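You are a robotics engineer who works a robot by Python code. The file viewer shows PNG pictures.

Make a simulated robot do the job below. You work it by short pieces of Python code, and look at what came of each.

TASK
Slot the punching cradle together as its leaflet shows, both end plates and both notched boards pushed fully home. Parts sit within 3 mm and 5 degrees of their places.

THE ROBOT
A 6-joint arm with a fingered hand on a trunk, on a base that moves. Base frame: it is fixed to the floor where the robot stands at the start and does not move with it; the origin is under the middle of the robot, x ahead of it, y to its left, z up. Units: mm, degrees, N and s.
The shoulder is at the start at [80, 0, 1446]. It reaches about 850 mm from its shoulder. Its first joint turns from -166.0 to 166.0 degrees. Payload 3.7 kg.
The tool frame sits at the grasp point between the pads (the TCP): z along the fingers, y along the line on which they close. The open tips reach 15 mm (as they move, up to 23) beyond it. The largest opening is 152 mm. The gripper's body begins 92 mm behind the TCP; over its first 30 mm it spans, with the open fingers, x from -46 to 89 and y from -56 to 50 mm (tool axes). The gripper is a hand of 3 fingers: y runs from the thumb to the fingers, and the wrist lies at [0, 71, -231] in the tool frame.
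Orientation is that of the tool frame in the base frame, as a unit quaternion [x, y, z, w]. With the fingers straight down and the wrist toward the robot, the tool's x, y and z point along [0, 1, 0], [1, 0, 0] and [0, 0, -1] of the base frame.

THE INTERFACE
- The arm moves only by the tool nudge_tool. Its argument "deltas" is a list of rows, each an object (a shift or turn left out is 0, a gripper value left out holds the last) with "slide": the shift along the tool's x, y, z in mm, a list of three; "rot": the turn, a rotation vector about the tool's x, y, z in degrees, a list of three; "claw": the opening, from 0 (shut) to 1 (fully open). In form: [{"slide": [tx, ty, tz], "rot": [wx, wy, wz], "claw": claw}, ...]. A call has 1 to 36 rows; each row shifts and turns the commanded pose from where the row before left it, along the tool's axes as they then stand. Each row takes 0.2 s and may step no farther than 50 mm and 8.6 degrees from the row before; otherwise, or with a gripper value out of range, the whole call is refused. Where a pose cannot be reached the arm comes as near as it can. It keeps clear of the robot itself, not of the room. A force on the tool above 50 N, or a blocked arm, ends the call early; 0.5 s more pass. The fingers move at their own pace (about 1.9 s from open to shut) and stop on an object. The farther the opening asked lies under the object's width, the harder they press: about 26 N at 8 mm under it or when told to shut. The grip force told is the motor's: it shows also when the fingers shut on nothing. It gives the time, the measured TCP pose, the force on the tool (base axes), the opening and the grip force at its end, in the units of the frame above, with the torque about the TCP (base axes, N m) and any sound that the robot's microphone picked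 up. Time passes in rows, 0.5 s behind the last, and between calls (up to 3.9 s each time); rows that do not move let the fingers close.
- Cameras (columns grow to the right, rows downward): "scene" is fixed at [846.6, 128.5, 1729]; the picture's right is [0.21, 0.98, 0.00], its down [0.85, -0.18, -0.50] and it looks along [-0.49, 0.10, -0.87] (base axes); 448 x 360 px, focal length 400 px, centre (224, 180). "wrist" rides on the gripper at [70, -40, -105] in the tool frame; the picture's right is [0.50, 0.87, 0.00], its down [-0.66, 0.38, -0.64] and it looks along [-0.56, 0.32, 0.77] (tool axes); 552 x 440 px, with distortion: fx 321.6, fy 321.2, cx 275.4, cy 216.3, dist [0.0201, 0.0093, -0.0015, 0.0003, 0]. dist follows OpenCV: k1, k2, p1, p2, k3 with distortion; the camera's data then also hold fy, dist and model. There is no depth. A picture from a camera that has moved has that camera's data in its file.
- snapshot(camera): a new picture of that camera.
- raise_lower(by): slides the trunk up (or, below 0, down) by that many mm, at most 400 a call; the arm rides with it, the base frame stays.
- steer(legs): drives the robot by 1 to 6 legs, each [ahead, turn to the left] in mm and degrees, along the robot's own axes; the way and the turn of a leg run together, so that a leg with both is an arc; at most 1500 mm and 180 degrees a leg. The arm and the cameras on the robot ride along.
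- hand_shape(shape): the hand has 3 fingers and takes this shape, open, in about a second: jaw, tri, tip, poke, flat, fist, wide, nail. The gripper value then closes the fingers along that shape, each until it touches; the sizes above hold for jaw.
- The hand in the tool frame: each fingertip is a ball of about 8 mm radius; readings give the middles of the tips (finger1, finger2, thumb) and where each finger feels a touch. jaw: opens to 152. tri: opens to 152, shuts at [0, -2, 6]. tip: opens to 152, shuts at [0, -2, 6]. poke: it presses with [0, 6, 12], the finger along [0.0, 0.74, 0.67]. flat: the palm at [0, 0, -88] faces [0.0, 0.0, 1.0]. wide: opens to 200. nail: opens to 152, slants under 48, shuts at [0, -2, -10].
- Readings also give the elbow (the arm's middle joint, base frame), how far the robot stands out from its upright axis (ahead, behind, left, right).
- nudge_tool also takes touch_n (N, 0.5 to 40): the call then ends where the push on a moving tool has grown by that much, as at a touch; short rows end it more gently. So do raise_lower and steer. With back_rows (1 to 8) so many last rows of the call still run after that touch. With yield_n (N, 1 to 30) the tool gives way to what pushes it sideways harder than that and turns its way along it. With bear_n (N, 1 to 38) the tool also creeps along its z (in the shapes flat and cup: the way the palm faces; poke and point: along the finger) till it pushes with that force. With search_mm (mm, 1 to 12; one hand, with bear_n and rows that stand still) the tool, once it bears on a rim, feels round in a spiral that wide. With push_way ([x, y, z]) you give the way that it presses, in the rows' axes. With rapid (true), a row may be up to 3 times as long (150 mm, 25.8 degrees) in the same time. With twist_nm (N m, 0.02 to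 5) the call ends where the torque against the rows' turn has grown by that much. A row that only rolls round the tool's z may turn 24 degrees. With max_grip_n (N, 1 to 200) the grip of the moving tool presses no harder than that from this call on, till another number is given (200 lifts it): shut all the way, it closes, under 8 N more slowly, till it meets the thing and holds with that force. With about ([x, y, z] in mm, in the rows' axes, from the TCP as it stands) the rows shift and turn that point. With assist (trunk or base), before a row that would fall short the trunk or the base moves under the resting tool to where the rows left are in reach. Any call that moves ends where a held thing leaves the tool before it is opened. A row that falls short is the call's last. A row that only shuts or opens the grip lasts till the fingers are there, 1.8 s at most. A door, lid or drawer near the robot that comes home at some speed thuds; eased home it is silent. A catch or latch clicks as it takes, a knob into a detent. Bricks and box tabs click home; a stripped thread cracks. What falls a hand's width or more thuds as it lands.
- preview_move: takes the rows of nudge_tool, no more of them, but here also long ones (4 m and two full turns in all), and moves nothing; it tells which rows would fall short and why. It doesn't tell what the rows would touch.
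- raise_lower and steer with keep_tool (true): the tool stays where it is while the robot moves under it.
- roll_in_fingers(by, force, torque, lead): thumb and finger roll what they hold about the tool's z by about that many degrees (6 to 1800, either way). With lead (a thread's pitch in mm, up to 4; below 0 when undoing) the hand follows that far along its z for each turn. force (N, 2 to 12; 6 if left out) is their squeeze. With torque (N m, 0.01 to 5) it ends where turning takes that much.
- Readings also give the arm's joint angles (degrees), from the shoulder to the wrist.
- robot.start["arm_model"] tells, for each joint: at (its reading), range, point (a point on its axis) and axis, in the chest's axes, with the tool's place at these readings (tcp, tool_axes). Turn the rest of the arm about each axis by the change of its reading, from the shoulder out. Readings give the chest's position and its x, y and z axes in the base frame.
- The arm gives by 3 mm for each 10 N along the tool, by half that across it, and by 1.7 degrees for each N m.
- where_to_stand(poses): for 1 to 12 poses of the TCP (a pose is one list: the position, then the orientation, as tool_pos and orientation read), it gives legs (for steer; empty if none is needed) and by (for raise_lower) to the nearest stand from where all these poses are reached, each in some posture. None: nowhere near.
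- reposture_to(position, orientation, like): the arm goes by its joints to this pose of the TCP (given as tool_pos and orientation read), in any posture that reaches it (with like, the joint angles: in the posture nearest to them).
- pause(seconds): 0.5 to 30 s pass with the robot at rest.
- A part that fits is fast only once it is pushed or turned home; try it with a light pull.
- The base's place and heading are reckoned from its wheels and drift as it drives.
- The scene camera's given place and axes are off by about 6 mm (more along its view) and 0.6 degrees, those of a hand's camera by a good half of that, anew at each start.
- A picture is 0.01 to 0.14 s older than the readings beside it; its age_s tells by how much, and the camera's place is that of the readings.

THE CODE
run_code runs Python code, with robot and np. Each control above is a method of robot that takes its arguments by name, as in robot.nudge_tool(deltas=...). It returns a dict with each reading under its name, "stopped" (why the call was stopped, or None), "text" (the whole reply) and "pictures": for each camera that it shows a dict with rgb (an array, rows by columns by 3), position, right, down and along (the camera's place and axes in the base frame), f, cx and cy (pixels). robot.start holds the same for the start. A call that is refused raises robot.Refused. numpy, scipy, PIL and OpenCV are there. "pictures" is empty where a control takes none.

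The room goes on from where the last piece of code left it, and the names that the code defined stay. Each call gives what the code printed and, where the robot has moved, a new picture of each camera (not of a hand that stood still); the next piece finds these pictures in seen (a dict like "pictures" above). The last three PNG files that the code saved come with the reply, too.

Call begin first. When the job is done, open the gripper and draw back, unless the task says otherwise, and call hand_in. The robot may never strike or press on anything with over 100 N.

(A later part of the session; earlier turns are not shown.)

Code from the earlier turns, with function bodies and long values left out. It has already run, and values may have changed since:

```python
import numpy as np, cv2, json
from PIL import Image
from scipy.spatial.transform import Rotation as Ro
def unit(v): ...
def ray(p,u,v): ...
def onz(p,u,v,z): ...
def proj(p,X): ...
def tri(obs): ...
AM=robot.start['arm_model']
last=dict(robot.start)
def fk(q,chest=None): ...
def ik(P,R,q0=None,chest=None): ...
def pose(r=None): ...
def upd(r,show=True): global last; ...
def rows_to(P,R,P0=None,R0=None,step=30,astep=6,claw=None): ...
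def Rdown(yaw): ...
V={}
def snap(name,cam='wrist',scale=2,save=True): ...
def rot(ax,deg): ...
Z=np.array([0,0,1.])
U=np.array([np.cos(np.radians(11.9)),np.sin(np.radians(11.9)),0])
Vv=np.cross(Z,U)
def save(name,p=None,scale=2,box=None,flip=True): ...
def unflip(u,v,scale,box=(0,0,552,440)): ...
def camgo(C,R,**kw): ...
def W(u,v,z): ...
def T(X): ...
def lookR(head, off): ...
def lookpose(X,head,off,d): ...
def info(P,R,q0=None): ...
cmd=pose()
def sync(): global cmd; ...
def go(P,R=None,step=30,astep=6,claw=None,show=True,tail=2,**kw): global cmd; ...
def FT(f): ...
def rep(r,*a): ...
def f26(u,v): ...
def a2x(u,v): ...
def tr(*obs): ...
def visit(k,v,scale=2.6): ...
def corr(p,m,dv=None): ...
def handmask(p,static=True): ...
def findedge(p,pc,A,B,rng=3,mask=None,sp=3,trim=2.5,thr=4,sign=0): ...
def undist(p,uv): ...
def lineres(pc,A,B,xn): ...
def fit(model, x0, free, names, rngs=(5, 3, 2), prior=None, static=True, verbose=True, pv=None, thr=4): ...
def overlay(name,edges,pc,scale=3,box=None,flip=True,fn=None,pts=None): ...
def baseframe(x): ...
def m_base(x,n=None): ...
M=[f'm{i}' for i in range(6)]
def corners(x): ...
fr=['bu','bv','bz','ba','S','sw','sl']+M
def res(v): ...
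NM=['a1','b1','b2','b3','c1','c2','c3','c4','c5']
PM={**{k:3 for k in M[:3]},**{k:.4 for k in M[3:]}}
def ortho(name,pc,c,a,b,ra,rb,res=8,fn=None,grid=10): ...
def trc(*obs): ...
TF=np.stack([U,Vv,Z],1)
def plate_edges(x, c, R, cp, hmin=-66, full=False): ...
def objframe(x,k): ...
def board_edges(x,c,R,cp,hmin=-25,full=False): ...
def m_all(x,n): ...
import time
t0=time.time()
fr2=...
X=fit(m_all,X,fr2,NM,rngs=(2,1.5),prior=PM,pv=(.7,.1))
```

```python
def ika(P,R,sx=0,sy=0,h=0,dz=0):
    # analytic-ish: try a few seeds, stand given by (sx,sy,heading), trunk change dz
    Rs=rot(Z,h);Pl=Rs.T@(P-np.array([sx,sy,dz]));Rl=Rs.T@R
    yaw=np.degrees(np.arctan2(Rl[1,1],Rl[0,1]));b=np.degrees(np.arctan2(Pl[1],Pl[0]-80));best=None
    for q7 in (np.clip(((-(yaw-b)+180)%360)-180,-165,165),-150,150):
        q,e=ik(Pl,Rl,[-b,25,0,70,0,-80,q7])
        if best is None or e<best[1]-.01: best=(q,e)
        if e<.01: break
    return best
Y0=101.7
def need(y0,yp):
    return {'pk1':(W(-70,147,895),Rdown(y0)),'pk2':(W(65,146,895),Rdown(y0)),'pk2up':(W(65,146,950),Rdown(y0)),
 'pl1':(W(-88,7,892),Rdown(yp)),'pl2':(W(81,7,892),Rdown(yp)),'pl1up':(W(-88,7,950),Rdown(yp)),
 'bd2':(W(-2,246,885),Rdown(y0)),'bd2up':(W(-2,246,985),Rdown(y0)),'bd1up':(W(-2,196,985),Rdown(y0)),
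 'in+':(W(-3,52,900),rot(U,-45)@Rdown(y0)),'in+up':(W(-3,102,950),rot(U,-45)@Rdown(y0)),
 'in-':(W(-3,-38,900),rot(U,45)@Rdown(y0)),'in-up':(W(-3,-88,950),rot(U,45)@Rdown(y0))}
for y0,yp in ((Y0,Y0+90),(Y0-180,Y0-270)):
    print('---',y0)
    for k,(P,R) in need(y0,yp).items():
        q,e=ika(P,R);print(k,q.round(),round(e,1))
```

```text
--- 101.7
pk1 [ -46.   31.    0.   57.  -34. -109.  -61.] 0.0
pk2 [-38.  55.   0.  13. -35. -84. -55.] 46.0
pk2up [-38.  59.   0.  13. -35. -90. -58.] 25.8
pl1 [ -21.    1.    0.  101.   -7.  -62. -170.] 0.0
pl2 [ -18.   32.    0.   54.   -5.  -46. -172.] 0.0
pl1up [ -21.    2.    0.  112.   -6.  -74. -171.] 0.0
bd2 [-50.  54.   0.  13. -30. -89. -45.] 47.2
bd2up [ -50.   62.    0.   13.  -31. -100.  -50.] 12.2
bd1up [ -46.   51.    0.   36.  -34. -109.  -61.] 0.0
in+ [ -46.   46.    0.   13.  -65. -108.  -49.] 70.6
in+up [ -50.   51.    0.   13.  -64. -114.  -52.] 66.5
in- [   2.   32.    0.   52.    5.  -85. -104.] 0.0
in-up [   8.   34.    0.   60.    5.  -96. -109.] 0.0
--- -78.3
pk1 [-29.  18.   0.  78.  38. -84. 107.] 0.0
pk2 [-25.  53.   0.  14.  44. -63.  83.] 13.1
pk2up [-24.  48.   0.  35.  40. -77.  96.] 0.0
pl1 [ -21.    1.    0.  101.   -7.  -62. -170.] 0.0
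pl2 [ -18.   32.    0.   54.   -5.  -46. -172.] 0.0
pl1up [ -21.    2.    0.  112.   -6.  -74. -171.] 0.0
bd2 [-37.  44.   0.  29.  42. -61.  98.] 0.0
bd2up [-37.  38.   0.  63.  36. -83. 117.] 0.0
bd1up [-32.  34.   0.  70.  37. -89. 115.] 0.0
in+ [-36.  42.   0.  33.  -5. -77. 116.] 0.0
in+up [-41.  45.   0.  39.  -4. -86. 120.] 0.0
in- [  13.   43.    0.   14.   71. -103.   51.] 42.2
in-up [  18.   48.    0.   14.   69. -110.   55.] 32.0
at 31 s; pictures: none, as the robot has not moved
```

```python
Rt0=np.array(AM['tool_axes']).T
WT=Rt0.T@(np.array(AM['point'][5])-np.array(AM['tcp']));A7=Rt0.T@np.array(AM['axis'][6])
print(WT,A7)
L1=np.hypot(364.7-79.9,191.3);L2=np.hypot(608.7-364.7,292.1-191.2)
a1_0=np.degrees(np.arctan2(-191.3,284.8));a2_0=np.degrees(np.arctan2(-100.9,244));a5_0=np.degrees(np.arctan2(-.2559,.9666))
def aik(P,R,sx=0,sy=0,h=0,cz=1446):
    c,s=np.cos(np.radians(h)),np.sin(np.radians(h));Rs=np.array([[c,-s,0],[s,c,0],[0,0,1]])
    P=Rs.T@(P-np.array([sx,sy,cz]));R=Rs.T@R
    w=P+R@WT-np.array([79.9,0,0]);b=np.arctan2(w[1],w[0]);r=np.hypot(w[0],w[1]);d=np.hypot(r,w[2])
    ce=(d*d-L1*L1-L2*L2)/(2*L1*L2)
    if abs(ce)>1: return None
    e=np.arccos(ce);a1=np.arctan2(w[2],r)-np.arctan2(L2*np.sin(e),L1+L2*np.cos(e))
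    q2=50.25+np.degrees(a1)-a1_0;q4=24.92+np.degrees(e)-(a2_0-a1_0)
    f=a1+e+np.radians(a5_0-a2_0);hd=np.array([np.cos(b),np.sin(b),0]);a5=hd*np.cos(f)+Z*np.sin(f);side=np.array([np.sin(b),-np.cos(b),0])
    a7=R@A7;q6=-np.degrees(np.arccos(a5@a7));a6=unit(np.cross(a7,a5))
    q5=np.degrees(np.arctan2(np.cross(side,a6)@a5,side@a6))
    x=-R[:,0];q7=np.degrees(np.arctan2(np.cross(a6,x)@a7,a6@x))
    return np.array([-np.degrees(b),q2,0,q4,q5,q6,q7])
print(aik(*pose()),last['joint angles'])
def marg(q):
    if q is None: return -99
    return min((q[3]-25)/2,147-q[3],q[5]+115,-20-q[5],172-abs(q[6]),q[1]+60,164-abs(q[4]))
def bestz(ps,s): 
    return max((min(marg(aik(P,R,*s,cz)) for P,R in ps),cz) for cz in range(1200,1471,30))
def groups(y0):
    n=need(y0,Y0+90)
    return {'pl1':[n['pk1'],(n['pk1'][0]+Z*50,n['pk1'][1]),n['pl1'],n['pl1up']],'pl2':[n['pk2'],n['pk2up'],n['pl2'],(n['pl2'][0]+Z*50,n['pl2'][1])],
    'b+':[n['bd1up'],(n['bd1up'][0]-Z*100,n['bd1up'][1]),n['in+'],n['in+up']],'b-':[n['bd2'],n['bd2up'],n['in-'],n['in-up']]}
for u,v in [(-535,-24),(-520,-100),(-500,-200),(-450,-280),(-400,-350),(-300,-420),(-200,-430),(-100,-430),(0,-430),(100,-430),(200,-430),(300,-430),(-520,60),(-520,150)]:
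    p=W(u,v,0);c=W(0,100,0)-p;s=(p[0],p[1],np.degrees(np.arctan2(c[1],c[0])))
    print((u,v),[{k:'%.0f@%d'%bestz(ps,s) for k,ps in groups(y0).items()} for y0 in (Y0,Y0-180)])
```

```text
[  -0.01   70.72 -230.49] [ 0.   -0.64  0.77]
[ -18.82   17.87    0.     87.81  -10.54  -72.62 -138.2 ] [-18.8, 17.9, 0.0, 87.6, -10.6, -72.5, -138.2]
(-535, -24) [{'pl1': '-5@1470', 'pl2': '-6@1320', 'b+': '-18@1290', 'b-': '-10@1350'}, {'pl1': '-5@1470', 'pl2': '-6@1410', 'b+': '15@1410', 'b-': '-7@1320'}]
(-520, -100) [{'pl1': '-0@1470', 'pl2': '-5@1260', 'b+': '-25@1200', 'b-': '-18@1260'}, {'pl1': '8@1470', 'pl2': '2@1380', 'b+': '14@1380', 'b-': '-1@1380'}]
(-500, -200) [{'pl1': '-8@1410', 'pl2': '-99@1470', 'b+': '-99@1470', 'b-': '-99@1470'}, {'pl1': '21@1440', 'pl2': '10@1320', 'b+': '8@1320', 'b-': '7@1200'}]
(-450, -280) [{'pl1': '-11@1380', 'pl2': '-99@1470', 'b+': '-99@1470', 'b-': '-99@1470'}, {'pl1': '25@1410', 'pl2': '15@1290', 'b+': '6@1260', 'b-': '14@1200'}]
(-400, -350) [{'pl1': '-20@1290', 'pl2': '-99@1470', 'b+': '-99@1470', 'b-': '-99@1470'}, {'pl1': '21@1410', 'pl2': '15@1260', 'b+': '-99@1470', 'b-': '10@1200'}]
(-300, -420) [{'pl1': '-27@1200', 'pl2': '-99@1470', 'b+': '-99@1470', 'b-': '-99@1470'}, {'pl1': '16@1440', 'pl2': '15@1320', 'b+': '-99@1470', 'b-': '7@1200'}]
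(-200, -430) [{'pl1': '-25@1290', 'pl2': '-99@1470', 'b+': '-99@1470', 'b-': '-99@1470'}, {'pl1': '7@1470', 'pl2': '18@1380', 'b+': '1@1260', 'b-': '8@1290'}]
(-100, -430) [{'pl1': '-25@1320', 'pl2': '-27@1260', 'b+': '-99@1470', 'b-': '-99@1470'}, {'pl1': '-6@1470', 'pl2': '14@1470', 'b+': '0@1350', 'b-': '1@1380'}]
(0, -430) [{'pl1': '-24@1320', 'pl2': '-25@1320', 'b+': '-99@1470', 'b-': '-99@1470'}, {'pl1': '-1@1470', 'pl2': '2@1470', 'b+': '-8@1380', 'b-': '-8@1290'}]
(100, -430) [{'pl1': '-29@1260', 'pl2': '-26@1320', 'b+': '-99@1470', 'b-': '-99@1470'}, {'pl1': '-4@1470', 'pl2': '-5@1470', 'b+': '1@1350', 'b-': '2@1380'}]
(200, -430) [{'pl1': '-99@1470', 'pl2': '-26@1290', 'b+': '-99@1470', 'b-': '-99@1470'}, {'pl1': '-1@1470', 'pl2': '1@1470', 'b+': '-0@1260', 'b-': '9@1290'}]
(300, -430) [{'pl1': '-99@1470', 'pl2': '-99@1470', 'b+': '-99@1470', 'b-': '-99@1470'}, {'pl1': '-12@1350', 'pl2': '-1@1470', 'b+': '-99@1470', 'b-': '1@1200'}]
(-520, 60) [{'pl1': '1@1470', 'pl2': '-1@1410', 'b+': '-11@1380', 'b-': '-3@1440'}, {'pl1': '4@1470', 'pl2': '0@1440', 'b+': '14@1470', 'b-': '-14@1260'}]
(-520, 150) [{'pl1': '7@1470', 'pl2': '9@1410', 'b+': '-4@1410', 'b-': '-10@1380'}, {'pl1': '8@1470', 'pl2': '9@1410', 'b+': '11@1470', 'b-': '-99@1470'}]
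at 31 s; pictures: none, as the robot has not moved
```

```python
def leanR(R,l): return R@rot([0,1,0],l)
def seqs(y0,yp,l):
    o={}
    for k,(u0,u1) in dict(p1n=(-70,-88),p1f=(-70,81),p2n=(65,-88),p2f=(65,81)).items():
        o[k]=[(W(u0,147,895),leanR(Rdown(y0),l)),(W(u0,147,940),leanR(Rdown(y0),l)),(W((u0+u1)/2,40,950),leanR(Rdown((y0+yp)/2),l)),(W(u1,7,935),leanR(Rdown(yp),l)),(W(u1,7,892),leanR(Rdown(yp),l))]
    return o
def bseqs(y0,l):
    o={};R=leanR(Rdown(y0),l)
    for k,(v0,s) in {'d1+':(196,1),'d1-':(196,-1),'d2+':(246,1),'d2-':(246,-1)}.items():
        o[k]=[(W(-2,v0,885),R),(W(-2,v0,975),R),(W(-3,7+s*95,950),rot(U,-45*s)@R),(W(-3,7+s*45,900),rot(U,-45*s)@R)]
    return o
def bestz2(ps,s):
    def m(cz):
        qs=[aik(P,R,*s,cz) for P,R in ps];mm=min(marg(q) for q in qs)
        if mm>-99 and max(abs(np.diff([q[6] for q in qs])))>180: mm=-50
        return mm
    return max((m(cz),cz) for cz in range(1170,1471,30))
for s in [(0,0,0)]:
  for y0,yp in ((Y0,Y0+90),(Y0-180,Y0-270),(Y0,Y0-90),(Y0-180,Y0-90)):
    for l in (-30,-20,-10,0,10,20,30):
        print(y0,round(yp),l,{k:'%.0f@%d'%bestz2(ps,s) for k,ps in seqs(y0,yp,l).items()},{k:'%.0f@%d'%bestz2(ps,s) for k,ps in bseqs(y0,l).items()} if abs(yp)>90 else '')
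```

```text
101.7 192 -30 {'p1n': '-5@1350', 'p1f': '-7@1320', 'p2n': '2@1260', 'p2f': '-1@1260'} {'d1+': '2@1380', 'd1-': '9@1440', 'd2+': '2@1380', 'd2-': '5@1410'}
101.7 192 -20 {'p1n': '-6@1380', 'p1f': '-9@1350', 'p2n': '1@1290', 'p2f': '-2@1290'} {'d1+': '-6@1350', 'd1-': '6@1440', 'd2+': '-5@1350', 'd2-': '0@1410'}
101.7 192 -10 {'p1n': '-4@1440', 'p1f': '-6@1410', 'p2n': '-0@1320', 'p2f': '-2@1290'} {'d1+': '-12@1320', 'd1-': '-1@1410', 'd2+': '-10@1320', 'd2-': '-6@1350'}
101.7 192 0 {'p1n': '2@1470', 'p1f': '-0@1470', 'p2n': '-3@1290', 'p2f': '-3@1290'} {'d1+': '-22@1230', 'd1-': '-9@1350', 'd2+': '-18@1230', 'd2-': '-12@1290'}
101.7 192 10 {'p1n': '-4@1440', 'p1f': '-4@1440', 'p2n': '-99@1470', 'p2f': '-99@1470'} {'d1+': '-99@1470', 'd1-': '-18@1260', 'd2+': '-99@1470', 'd2-': '-99@1470'}
101.7 192 20 {'p1n': '-12@1380', 'p1f': '-12@1380', 'p2n': '-99@1470', 'p2f': '-99@1470'} {'d1+': '-99@1470', 'd1-': '-99@1470', 'd2+': '-99@1470', 'd2-': '-99@1470'}
101.7 192 30 {'p1n': '-50@1290', 'p1f': '-23@1290', 'p2n': '-99@1470', 'p2f': '-99@1470'} {'d1+': '-99@1470', 'd1-': '-99@1470', 'd2+': '-99@1470', 'd2-': '-99@1470'}
-78.3 -168 -30 {'p1n': '-50@1410', 'p1f': '-4@1410', 'p2n': '-99@1470', 'p2f': '-99@1470'} {'d1+': '-99@1470', 'd1-': '-99@1470', 'd2+': '-99@1470', 'd2-': '-99@1470'}
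-78.3 -168 -20 {'p1n': '-7@1470', 'p1f': '-3@1470', 'p2n': '-99@1470', 'p2f': '-99@1470'} {'d1+': '2@1290', 'd1-': '-15@1200', 'd2+': '0@1260', 'd2-': '-15@1200'}
-78.3 -168 -10 {'p1n': '-50@1470', 'p1f': '-50@1470', 'p2n': '-50@1320', 'p2f': '-50@1320'} {'d1+': '9@1350', 'd1-': '-9@1290', 'd2+': '8@1350', 'd2-': '-9@1290'}
-78.3 -168 0 {'p1n': '-50@1470', 'p1f': '-50@1470', 'p2n': '-50@1410', 'p2f': '-50@1410'} {'d1+': '13@1380', 'd1-': '-3@1350', 'd2+': '13@1380', 'd2-': '-3@1350'}
-78.3 -168 10 {'p1n': '-12@1200', 'p1f': '-50@1470', 'p2n': '-9@1200', 'p2f': '-50@1470'} {'d1+': '19@1410', 'd1-': '2@1380', 'd2+': '19@1410', 'd2-': '2@1200'}
-78.3 -168 20 {'p1n': '-4@1230', 'p1f': '-7@1200', 'p2n': '-4@1230', 'p2f': '-5@1170'} {'d1+': '22@1410', 'd1-': '7@1410', 'd2+': '22@1410', 'd2-': '7@1230'}
-78.3 -168 30 {'p1n': '-2@1230', 'p1f': '-6@1170', 'p2n': '-0@1200', 'p2f': '-3@1170'} {'d1+': '27@1410', 'd1-': '13@1260', 'd2+': '26@1410', 'd2-': '14@1230'}
101.7 12 -30 {'p1n': '-15@1470', 'p1f': '-99@1470', 'p2n': '-23@1440', 'p2f': '-99@1470'} 
101.7 12 -20 {'p1n': '-18@1470', 'p1f': '-99@1470', 'p2n': '-31@1410', 'p2f': '-99@1470'} 
101.7 12 -10 {'p1n': '-20@1470', 'p1f': '-99@1470', 'p2n': '-38@1380', 'p2f': '-99@1470'} 
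101.7 12 0 {'p1n': '-20@1470', 'p1f': '-99@1470', 'p2n': '-50@1200', 'p2f': '-99@1470'} 
101.7 12 10 {'p1n': '-26@1440', 'p1f': '-99@1470', 'p2n': '-99@1470', 'p2f': '-99@1470'} 
101.7 12 20 {'p1n': '-36@1380', 'p1f': '-99@1470', 'p2n': '-99@1470', 'p2f': '-99@1470'} 
101.7 12 30 {'p1n': '-48@1290', 'p1f': '-99@1470', 'p2n': '-99@1470', 'p2f': '-99@1470'} 
-78.3 12 -30 {'p1n': '-30@1410', 'p1f': '-99@1470', 'p2n': '-99@1470', 'p2f': '-99@1470'} 
-78.3 12 -20 {'p1n': '-18@1470', 'p1f': '-99@1470', 'p2n': '-99@1470', 'p2f': '-99@1470'} 
-78.3 12 -10 {'p1n': '-20@1470', 'p1f': '-99@1470', 'p2n': '-49@1320', 'p2f': '-99@1470'} 
-78.3 12 0 {'p1n': '-20@1470', 'p1f': '-99@1470', 'p2n': '-32@1410', 'p2f': '-99@1470'} 
-78.3 12 10 {'p1n': '-19@1470', 'p1f': '-99@1470', 'p2n': '-19@1470', 'p2f': '-99@1470'} 
-78.3 12 20 {'p1n': '-18@1470', 'p1f': '-99@1470', 'p2n': '-18@1470', 'p2f': '-99@1470'} 
-78.3 12 30 {'p1n': '-17@1470', 'p1f': '-99@1470', 'p2n': '-17@1470', 'p2f': '-99@1470'}
at 31 s; pictures: none, as the robot has not moved
```

```python
YA=161.7
N2={'pk1':(W(-70,147,895),Rdown(YA)),'pk2':(W(65,146,895),Rdown(YA)),'pk2up':(W(65,146,950),Rdown(YA)),
 'pl1':(W(-88,7,892),Rdown(YA+90)),'pl2':(W(81,7,892),Rdown(YA+90)),'pl1up':(W(-88,7,950),Rdown(YA+90)),
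 'pl1b':(W(-88,7,892),Rdown(YA-90)),'pl2b':(W(81,7,892),Rdown(YA-90)),
 'bd2':(W(-2,246,885),Rdown(YA)),'bd2up':(W(-2,246,985),Rdown(YA)),'bd1up':(W(-2,196,985),Rdown(YA)),
 'in+':(W(-3,52,900),rot(U,-45)@Rdown(YA)),'in+up':(W(-3,102,950),rot(U,-45)@Rdown(YA)),
 'in-':(W(-3,-38,900),rot(U,45)@Rdown(YA)),'in-up':(W(-3,-88,950),rot(U,45)@Rdown(YA))}
for k,(P,R) in N2.items():
    print(k,[None if (q:=aik(P,R,cz=cz)) is None else q.round() for cz in (1446,1370)])
```

```text
pk1 [array([ -46.,   17.,    0.,   80.,  -36.,  -80., -114.]), array([ -46.,   18.,    0.,   95.,  -36.,  -92., -123.])]
pk2 [array([ -38.,   47.,    0.,   26.,  -41.,  -55., -105.]), array([ -38.,   40.,    0.,   56.,  -34.,  -74., -121.])]
pk2up [array([ -38.,   41.,    0.,   50.,  -35.,  -70., -118.]), array([ -38.,   41.,    0.,   66.,  -32.,  -83., -127.])]
pl1 [array([-10.,   6.,   0.,  94.,  35., -81., 118.]), array([-10.,   8.,   0., 108.,  35., -94., 128.])]
pl2 [array([-10.,  42.,   0.,  34.,  40., -61., 104.]), array([-10.,  38.,   0.,  59.,  35., -78., 117.])]
pl1up [array([-10.,   7.,   0., 105.,  35., -91., 125.]), array([ -10.,   12.,    0.,  116.,   36., -104.,  135.])]
pl1b [array([ -27.,   21.,    0.,   73.,  -32., -120.,  -55.]), array([ -27.,   22.,    0.,   88.,  -39., -134.,  -66.])]
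pl2b [None, None]
bd2 [array([-51.,  49.,   0.,  18., -44., -60., -90.]), array([ -51.,   40.,    0.,   55.,  -38.,  -81., -109.])]
bd2up [array([ -51.,   40.,    0.,   60.,  -37.,  -85., -112.]), array([ -51.,   42.,    0.,   72.,  -37.,  -96., -121.])]
bd1up [array([ -47.,   33.,    0.,   72.,  -36.,  -87., -119.]), array([ -47.,   37.,    0.,   82.,  -36.,  -98., -127.])]
in+ [None, array([ -47.,   36.,    0.,   44.,  -72.,  -87., -121.])]
in+up [None, array([ -52.,   42.,    0.,   44.,  -71.,  -93., -125.])]
in- [array([   7.,   21.,    0.,   65.,   33.,  -62., -165.]), array([   7.,   21.,    0.,   83.,   29.,  -76., -155.])]
in-up [array([  13.,   24.,    0.,   72.,   33.,  -73., -165.]), array([  13.,   25.,    0.,   86.,   31.,  -86., -156.])]
at 31 s; pictures: none, as the robot has not moved
```

```python
go(W(-30,20,1050),Rdown(YA))
r=upd(robot.raise_lower(by=-76));sync();print(r['chest position'])
r=go(W(-30,20,974),Rdown(YA),claw=0.25,tail=8);print(r['fingertips'])
snap('h1',save=False);save('h1',scale=2)
p=snap('sc',cam='scene',save=False);save('sc',box=(100,120,340,330),scale=4,flip=False)
```

```text
uvz [ -28.34   21.2  1048.1 ] F [-0.46 -0.28  0.53] T [-0.02 -0.02  0.02] op 151.9 g 0.0 err [-1.66 -1.2   1.9 ] [ 0.09 -0.21 -0.07]  
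pos [486.3, 147.3, 971.3] q [-0.586, 0.81, 0.001, -0.002] F [0.3, 0.2, 0.3] T [-0.03, 0.04, -0.03] open 151.9 grip 0.1 J [-26.6, 21.2, 0.0, 108.3, -27.2, -98.0, -146.7] stopped None {}
[-1.1, 0.0, 1368.8]
uvz [-28.9   21.93 974.4 ] F [-0.1   0.12  0.22] T [ 0.01 -0.01  0.  ] op 40.0 g 0.1 err [-1.1  -1.93 -0.4 ] [-0.4   0.33  0.09]  
[[19.6, 12.4, 4.8], [-19.5, 11.8, 5.6], [-0.3, -29.2, 4.6]]
at 36 s; pictures: scene, wrist, h1.png, sc.png
```

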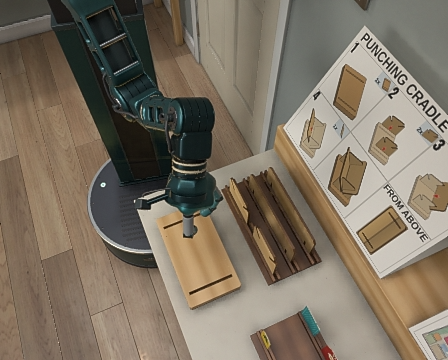

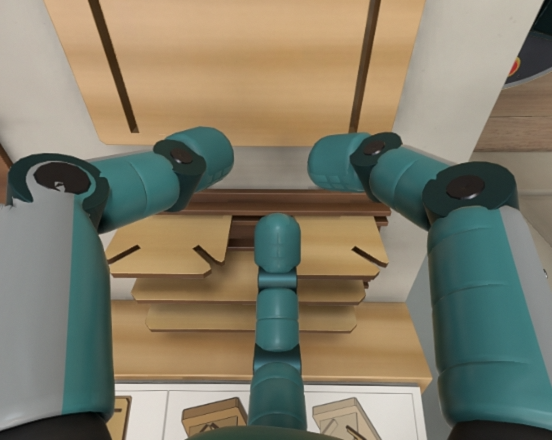

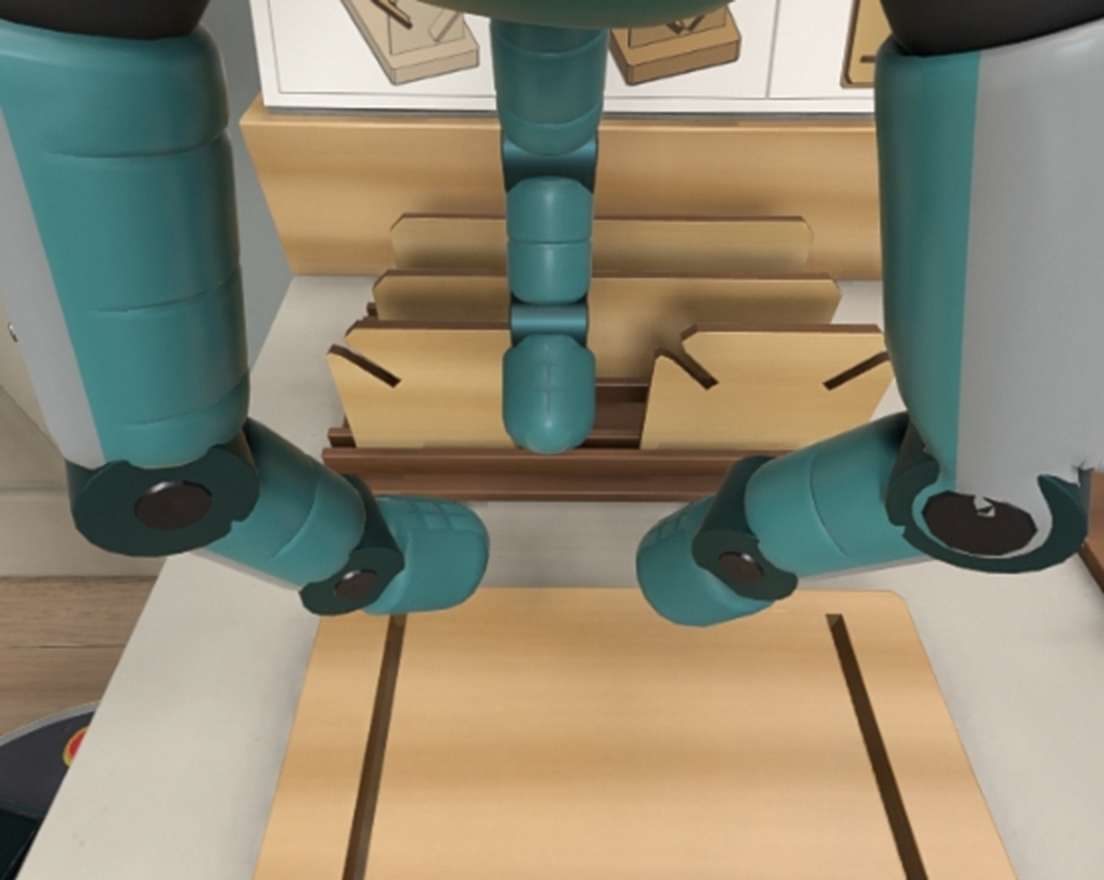

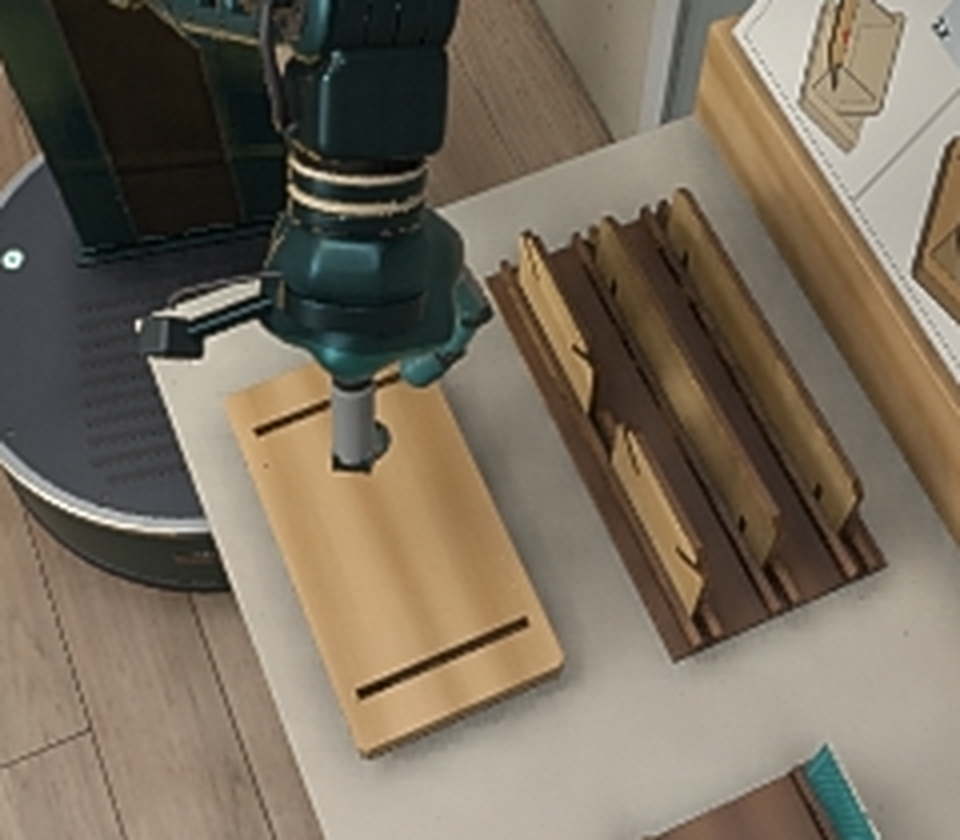

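```python
mount=np.array([X[k] for k in M])
# nominal camera axes in the tool frame, averaged over the views
RCT=np.mean([V[n]['tool'][1].T@np.stack([V[n]['right'],V[n]['down'],V[n]['along']],1) for n in NM],0);u_,_,v_=np.linalg.svd(RCT);RCT=u_@v_
PCT=np.mean([V[n]['tool'][1].T@(V[n]['position']-V[n]['tool'][0]) for n in NM],0)
print(RCT,PCT)
def toolcam(name):
    q=dict(V[name]);q.update(position=PCT,right=RCT[:,0],down=RCT[:,1],along=RCT[:,2]);return corr(q,mount)
pc=toolcam('h1')
def onplane(pc,uv,n,d):
    o,r=ray(pc,*uv);return o+r*(d-o@n)/(r@n)
f1=unit([.866,.5,0]);n1=np.array([.5,-.866,0])
for uv in [(375,148),(465,187)]:
    p=onplane(pc,uv,n1,10);print('f1',p@f1,p[2])
for uv in [(181,157),(62,180)]:
    p=onplane(pc,uv,np.array([1.,0,0]),10);print('th',-p[1],p[2])
print(proj(pc,last['fingertips']))
```

```text
[[ 0.5  -0.66 -0.56]
 [ 0.87  0.38  0.32]
 [ 0.   -0.64  0.76]] [  69.37  -40.57 -103.76]
f1 40.48796091969699 -11.637283516465729
f1 53.80008569403575 -41.9976741074182
th 39.123292739564555 -16.308654674535973
th 58.92123910928113 -43.66734337627592
[[330.68 169.81]
 [277.93 231.97]
 [209.83 161.54]]
at 36 s; pictures: none, as the robot has not moved
```

```python
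def claw(c,n=3,**kw):
    r=upd(robot.nudge_tool(deltas=[{'claw':c}]+[{}]*n,**kw),False)
    ft=np.array(r['fingertips']);print(c,'op',r['opening'],'g',r['grip_force'],ft.tolist(),'r',np.hypot(ft[:,0],ft[:,1]),'F',FT(r.get('mean force',r['wrist_force'])),r['stopped'],{k:r[k] for k in r if k not in robot.start and not k.startswith('joints') and k!='mean force'});return r
for c in (.18,.12,.06,0): claw(c)
snap('h2',save=False);save('h2',scale=2)
upd(robot.hand_shape(shape='tri'))
for c in (.25,.18,.12,.06,0): claw(c)
snap('h3',save=False);save('h3',scale=2)
```

```text
0.18 op 25.6 g 0.2 [[19.5, 11.0, 5.3], [-19.7, 11.3, 5.3], [-0.1, -22.2, 7.0]] r [22.39 22.71 22.2 ] F [ 0.06 -0.09  0.05] None {}
0.12 op 16.8 g 0.2 [[14.5, 8.1, 6.2], [-15.1, 8.5, 5.6], [-0.3, -16.4, 5.7]] r [16.61 17.33 16.4 ] F [-0.03 -0.08  0.01] None {}
0.06 op 9.8 g 0.2 [[10.7, 5.4, 5.5], [-11.1, 6.1, 6.4], [0.3, -13.7, 5.6]] r [11.99 12.67 13.7 ] F [-0.04  0.11  0.  ] None {}
0 op 0.3 g 25.5 [[4.7, 3.1, 5.8], [-4.9, 2.8, 5.5], [-0.3, -5.6, 6.2]] r [5.63 5.64 5.61] F [-0.18 -0.12 -0.26] None {}
pos [485.7, 149.5, 974.3] q [-0.585, 0.811, 0.002, 0.004] F [0.2, 0.2, 0.5] T [0.01, -0.02, -0.02] open 144.8 grip 0.1 J [-26.8, 21.0, 0.0, 109.2, -27.2, -98.2, -146.6] stopped None {}
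0.25 op 39.2 g 0.1 [[23.9, 14.5, 6.3], [-23.1, 13.7, 5.6], [0.0, -26.1, 6.4]] r [27.95 26.86 26.1 ] F [ 0.19  0.03 -0.15] None {}
0.18 op 27.6 g 0.0 [[18.8, 10.5, 4.8], [-19.1, 11.3, 5.6], [0.0, -22.3, 6.2]] r [21.53 22.19 22.3 ] F [ 0.12  0.09 -0.15] None {}
0.12 op 19.2 g 0.1 [[14.8, 9.0, 5.5], [-14.7, 9.4, 6.1], [-0.1, -16.8, 5.4]] r [17.32 17.45 16.8 ] F [ 0.07 -0.17  0.04] None {}
0.06 op 8.4 g 0.1 [[8.7, 4.0, 5.0], [-7.9, 4.7, 4.8], [-0.2, -9.9, 5.1]] r [9.58 9.19 9.9 ] F [-0.06  0.01 -0.05] None {}
0 op 0.0 g 26.3 [[4.5, 3.0, 6.5], [-5.0, 3.0, 6.3], [-0.3, -5.7, 5.6]] r [5.41 5.83 5.71] F [-0.04  0.03 -0.17] None {}
at 51 s; pictures: scene, wrist, h2.png, h3.png
```

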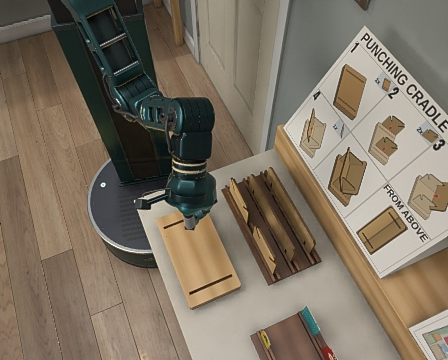

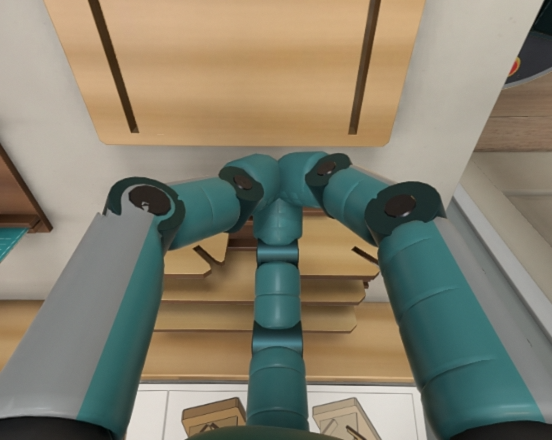

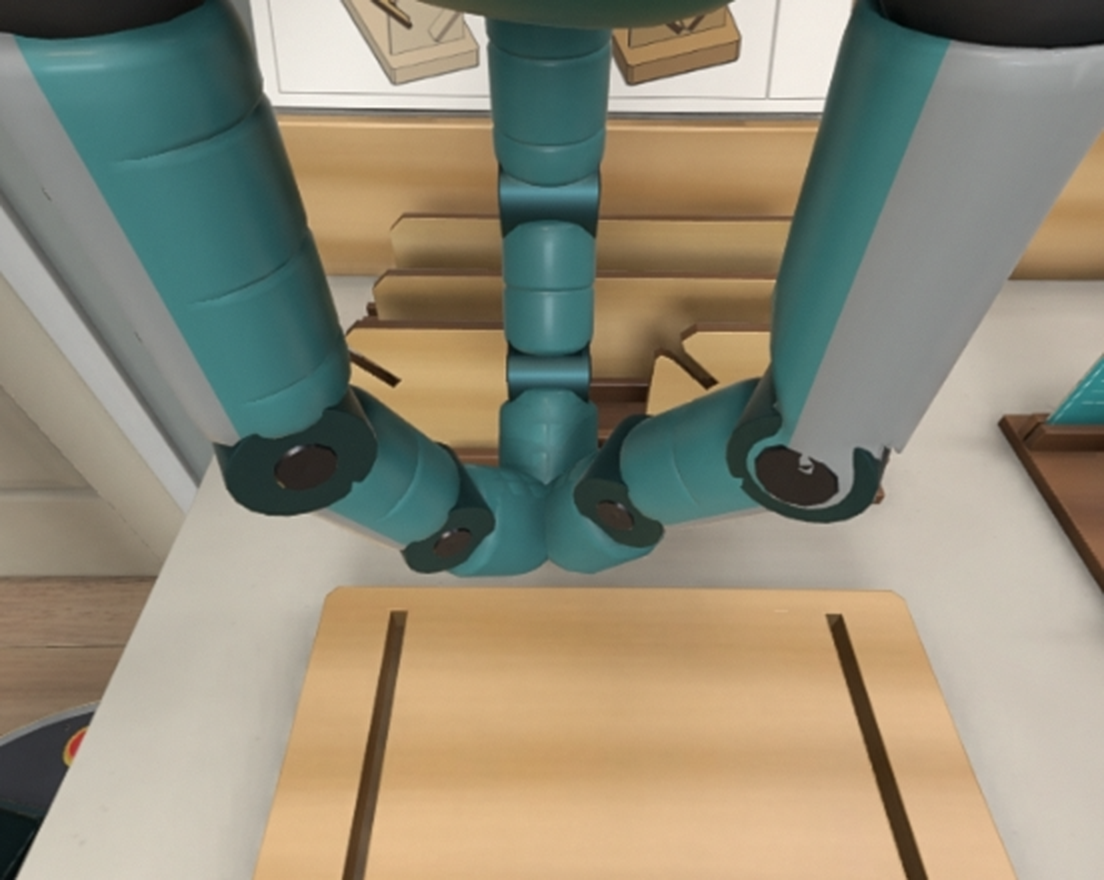

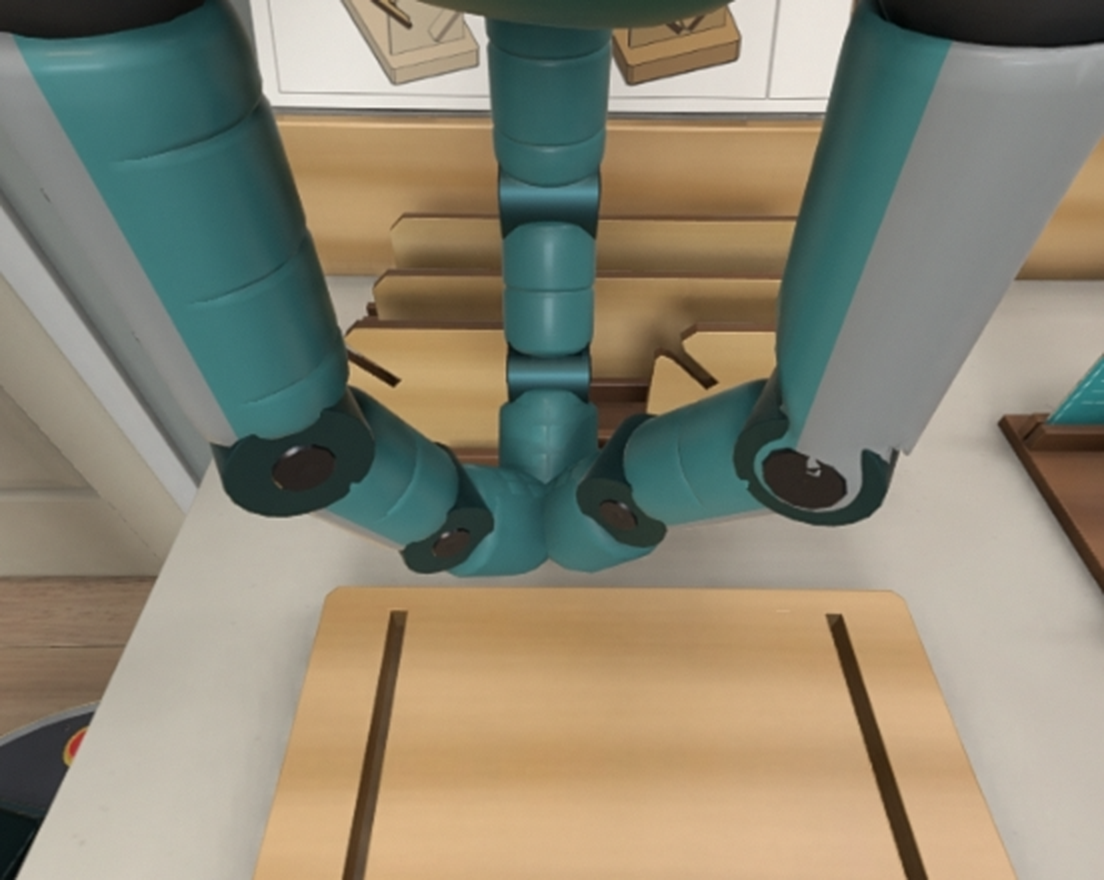

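```python
F2=unit([-.866,.5,0])   # finger 2's direction in the tool frame
def locate(name,model,x=None,rngs=(4,2,1.5),pv=(2,.3),free=(),prior=None,verbose=True):
    x=dict(x or X)
    for i in range(6): x[f'{name}_{i}']=0.
    x=fit(model,x,list(free),[name],rngs=rngs,pv=pv,static=False,verbose=verbose,prior=prior)
    pc=fit.cam(x,name);tc=toolcam(name)
    Rc=np.stack([pc['right'],pc['down'],pc['along']],1);Rt=np.stack([tc['right'],tc['down'],tc['along']],1)
    R=Rc@Rt.T;P=pc['position']-R@tc['position']
    if verbose: print('true tool',T(P),'read',T(V[name]['tool'][0]),'rot diff',np.degrees(Ro.from_matrix(R@V[name]['tool'][1].T).as_rotvec())@TF)
    return x,pc,P,R
def handmask(p,static=True):
    im=p['rgb'].astype(int)
    m=((im[...,1]-im[...,0]>8)&(im[...,2]-im[...,0]>4)).astype(np.uint8)
    m=cv2.morphologyEx(m,cv2.MORPH_OPEN,np.ones((3,3),np.uint8))
    if static:
        cv2.fillPoly(m,[np.array([(0,38),(60,38),(88,80),(62,150),(48,215),(80,290),(112,440),(0,440)]),np.array([(552,38),(495,38),(470,80),(496,150),(510,215),(480,290),(445,440),(552,440)]),np.array([(254,290),(298,290),(305,425),(370,440),(185,440),(250,425)])],1)
    else:
        m=cv2.morphologyEx(m,cv2.MORPH_CLOSE,np.ones((13,13),np.uint8))
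        cv2.fillPoly(m,[np.array([(0,440),(0,330),(60,200),(130,200),(150,260),(120,440)]),np.array([(552,440),(552,330),(490,200),(420,200),(400,260),(440,440)])],1)
    return cv2.dilate(m,np.ones((7,7),np.uint8))>0
claw(.17)
RA=Rdown(YA)
go(W(X['p1u'],X['p1v']-4.5,945),RA,tail=4)
snap('g1',save=False)
def m_g(x,n):
    cp=V[n]['position'];return m_base(x,n)+plate_edges(x,*objframe(x,'p1'),cp)+plate_edges(x,*objframe(x,'p2'),cp)
x,pc,Pt,Rt=locate('g1',m_g)
overlay('g1',m_g(x,'g1'),pc,scale=2)
```

```text
0.17 op 25.6 g 0.0 [[18.0, 11.2, 6.1], [-18.0, 10.1, 5.1], [-0.4, -21.7, 6.1]] r [21.2  20.64 21.7 ] F [-0.04  0.01  0.04] None {}
uvz [-72.51 142.82 945.8 ] F [-0.2   0.03 -0.02] T [ 0.01 -0.   -0.03] op 25.6 g 0.0 err [ 2.11 -0.64 -0.8 ] [-0.4   0.33  0.09]  
{}
mad {'g1': 0.09}
true tool [-71.73 141.98 945.97] read [-72.51 142.82 945.8 ] rot diff [-0.29  0.07  0.01]
at 55 s; pictures: scene, wrist, g1o.png
```

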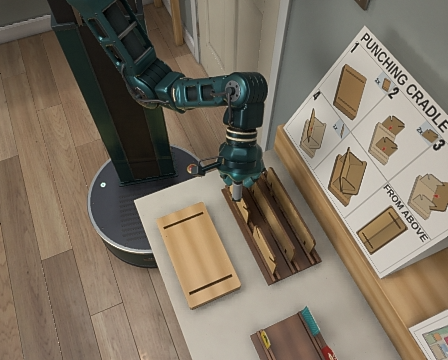

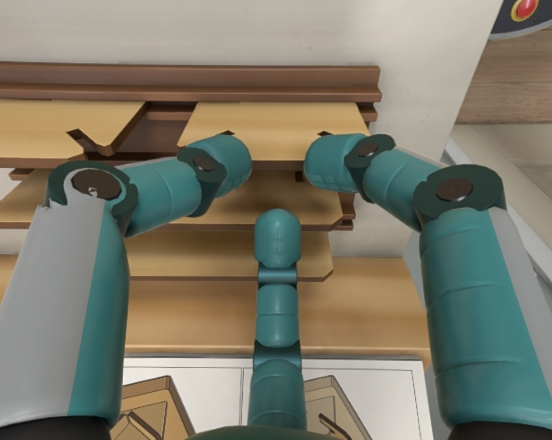

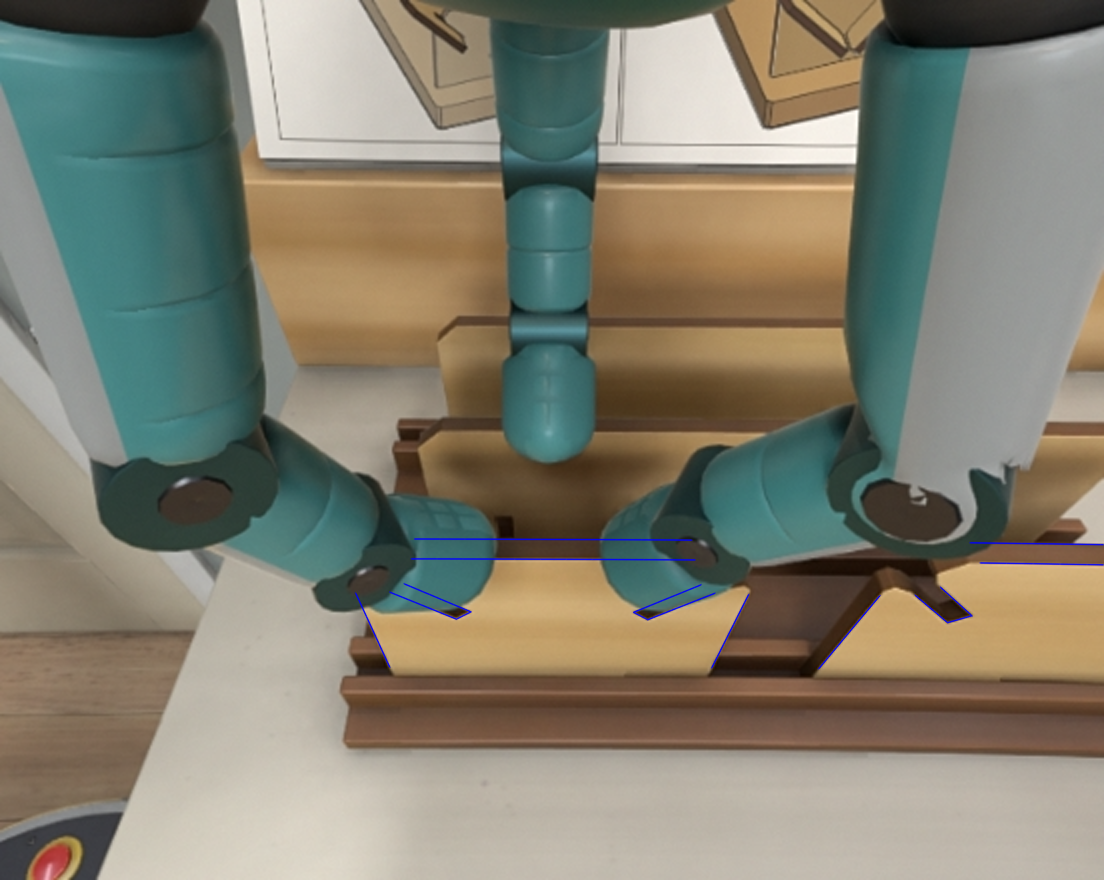

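```python
sync()
go(W(X['p1u']-.7,X['p1v']-4.3+.8,925),RA,step=10,touch_n=3)
go(W(X['p1u']-.7,X['p1v']-4.3+.8,898),RA,step=5,touch_n=3,tail=3)
snap('g2',save=False)
x,pc,Pt,Rt=locate('g2',m_g)
overlay('g2',m_g(x,'g2'),pc,scale=2)
print(last['fingertips'])
```

```text
uvz [-69.93 143.4  924.6 ] F [ 0.24  0.34 -0.04] T [0.02 0.02 0.03] op 25.6 g 0.0 err [-1.16 -0.22  0.4 ] [ 0.15 -0.06 -0.07]  
uvz [-69.44 143.81 898.2 ] F [0.12 0.17 0.02] T [-0.01  0.01 -0.03] op 25.6 g 0.1 err [-1.65 -0.63 -0.2 ] [ 0.15 -0.06 -0.07]  
{}
mad {'g2': 0.21}
true tool [-68.82 144.04 897.85] read [-69.44 143.81 898.2 ] rot diff [-0.11 -0.41 -0.37]
[[18.0, 11.2, 6.1], [-18.0, 10.1, 5.1], [-0.4, -21.7, 6.1]]
at 58 s; pictures: scene, wrist, g2o.png
```

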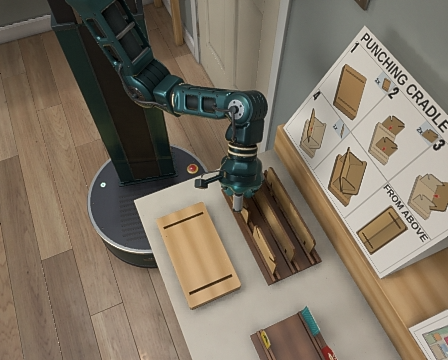

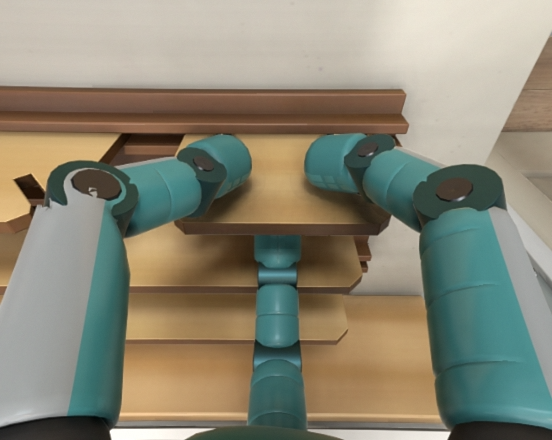

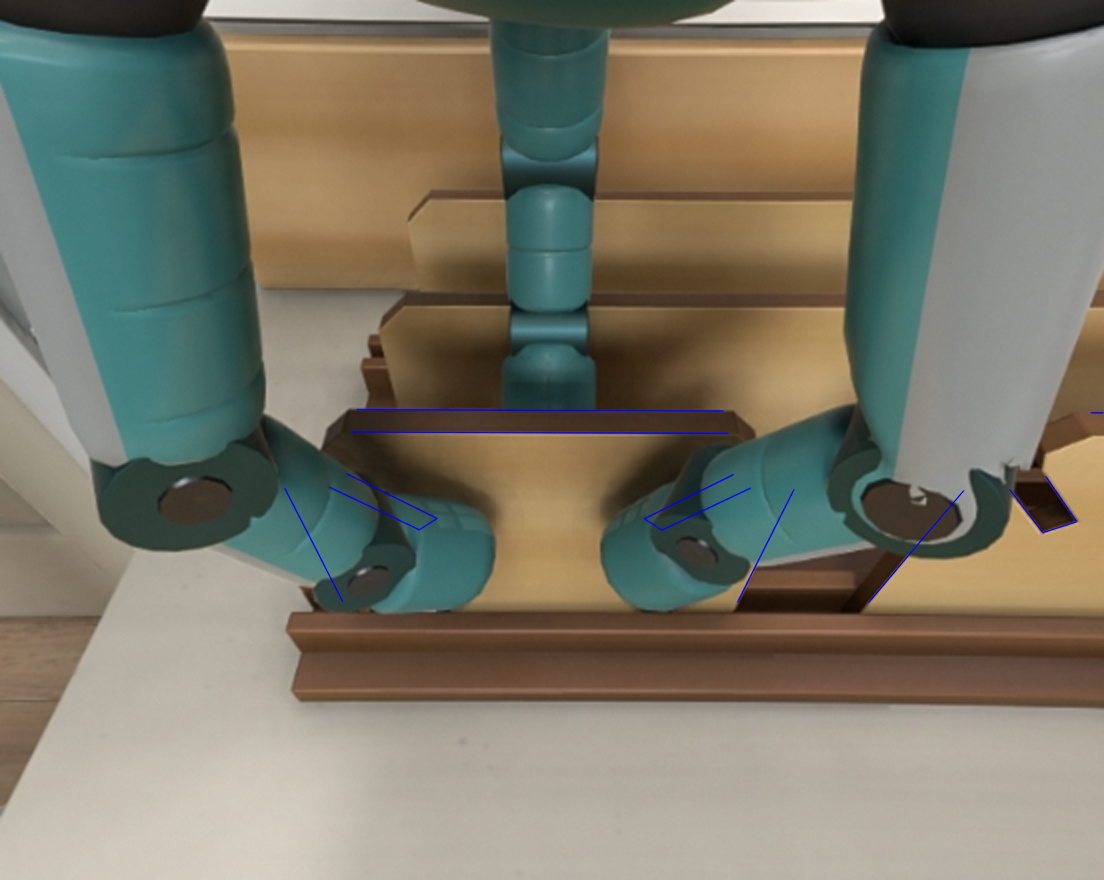

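```python
def rel(du=0,dv=0,dz=0,rv=None,about=None,**kw):
    P,R=cmd;d=TF@np.array([du,dv,dz],float)
    if rv is not None:
        Q=Ro.from_rotvec(TF@np.radians(rv)).as_matrix();c=P if about is None else about
        P=c+Q@(P-c);R=Q@R
    return go(P+d,R,**kw)
rel(-1.3,-.5,0)
r=claw(0,5);print(r['text'])
snap('g3',save=False);save('g3',scale=2)
```

```text
uvz [-69.14 144.26 898.2 ] F [ 0.01 -0.03 -0.27] T [-0.01 -0.03  0.  ] op 25.6 g 0.1 err [-3.25 -1.57 -0.2 ] [ 0.15 -0.06 -0.07]  
0 op 4.4 g 25.9 [[5.0, 2.9, 5.0], [-12.4, 6.5, 5.3], [-0.3, -5.5, 5.2]] r [ 5.78 14.    5.51] F [-0.18  0.01 -0.03] None {'touch': [None, [-7.2, 3.6, 4.2], None]}
clock: 60.9
tool_pos: [421.1, 260.9, 898.0]
orientation: [-0.586, 0.81, -0.001, -0.001]
wrist_force: [0.2, -0.2, 0.8]
mean force: [-0.18, -0.03, -0.03]
ft_torque: [0.0, -0.01, -0.02]
opening: 4.4
grip_force: 25.9
shape: tri
fingertips: [[5.0, 2.9, 5.0], [-12.4, 6.5, 5.3], [-0.3, -5.5, 5.2]]
touch: [-, [-7.2, 3.6, 4.2], -]
joint angles: [-46.1, 18.1, 0.0, 95.5, -35.7, -93.0, -124.3]
elbow: [176.2, 99.3, 1056.2]
joints allow a turn about the tool's z of: [40.0, -40.0]
trunk travel left (down, up): [-730.0, 110.0]
robot x, y, heading: [0.4, 3.6, 0.1]
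stands out: [476.0, 268.0, 341.0, 304.0]
chest position: [-1.0, 0.1, 1368.9]
chest axes: [[1.0, 0.0, 0.0], [0.0, 1.0, -0.0001], [0.0, 0.0001, 1.0]]
at 61 s; pictures: scene, wrist, g3.png
```

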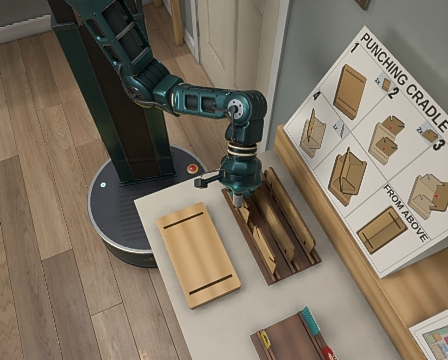

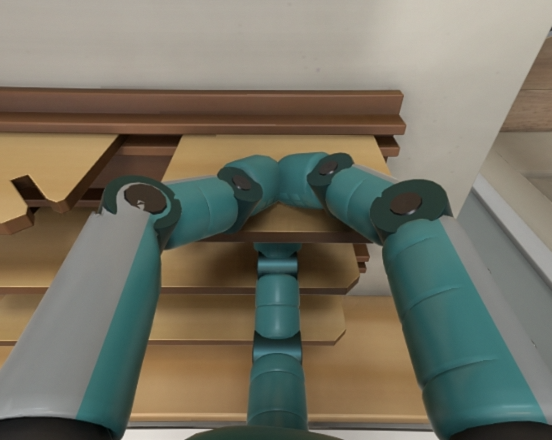

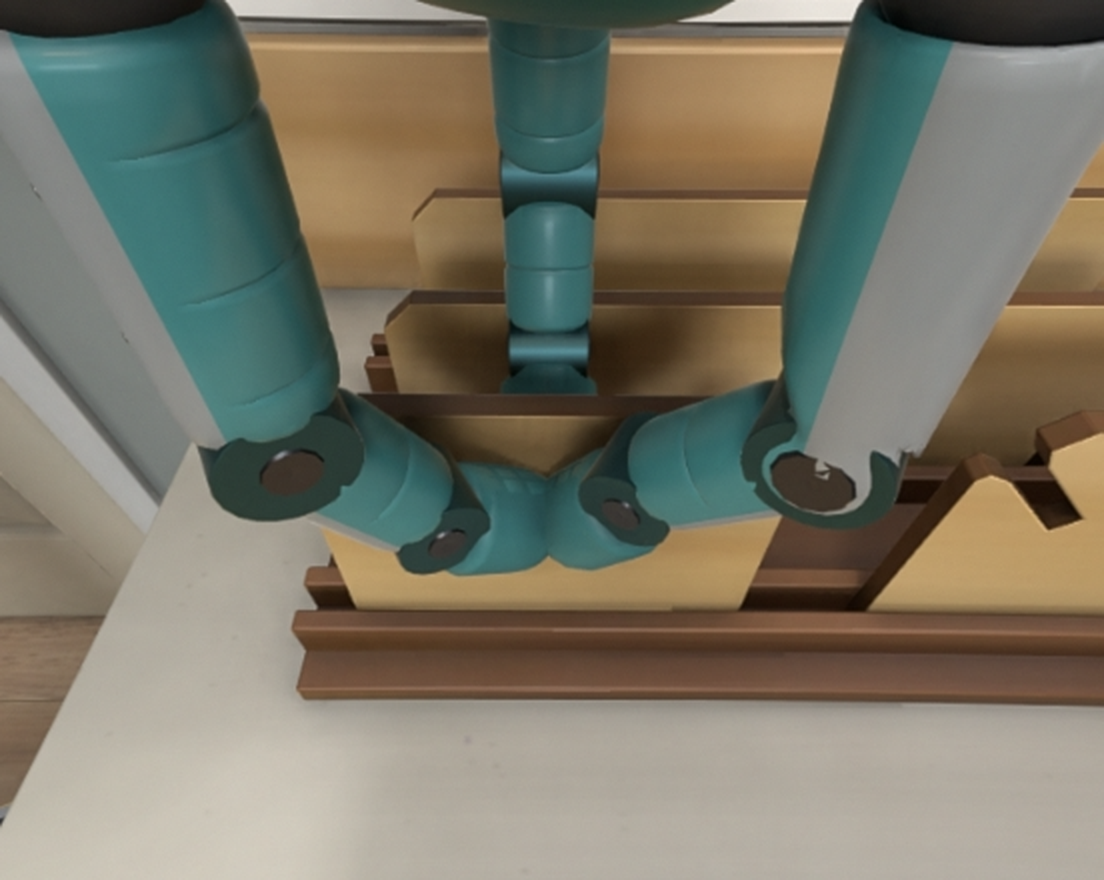

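```python
r=rel(0,0,8,step=3,tail=4);print(r['fingertips'],r.get('touch'))
snap('g4',save=False);save('g4',scale=4,box=(130,90,430,290))
save('g3',scale=4,box=(130,90,430,290))
```

```text
uvz [-70.46 143.31 906.5 ] F [ 0.02  0.54 -0.11] T [ 0.01 -0.02 -0.03] op 4.3 g 26.1 err [-1.93 -0.63 -0.5 ] [ 0.15 -0.06 -0.07]  {'touch': [None, [-7.0, 4.2, 5.8], None]}
[[5.0, 2.9, 5.0], [-12.4, 6.5, 5.3], [-0.3, -5.5, 5.2]] [None, [-7.0, 4.2, 5.8], None]
at 62 s; pictures: scene, wrist, g4.png, g3.png
```

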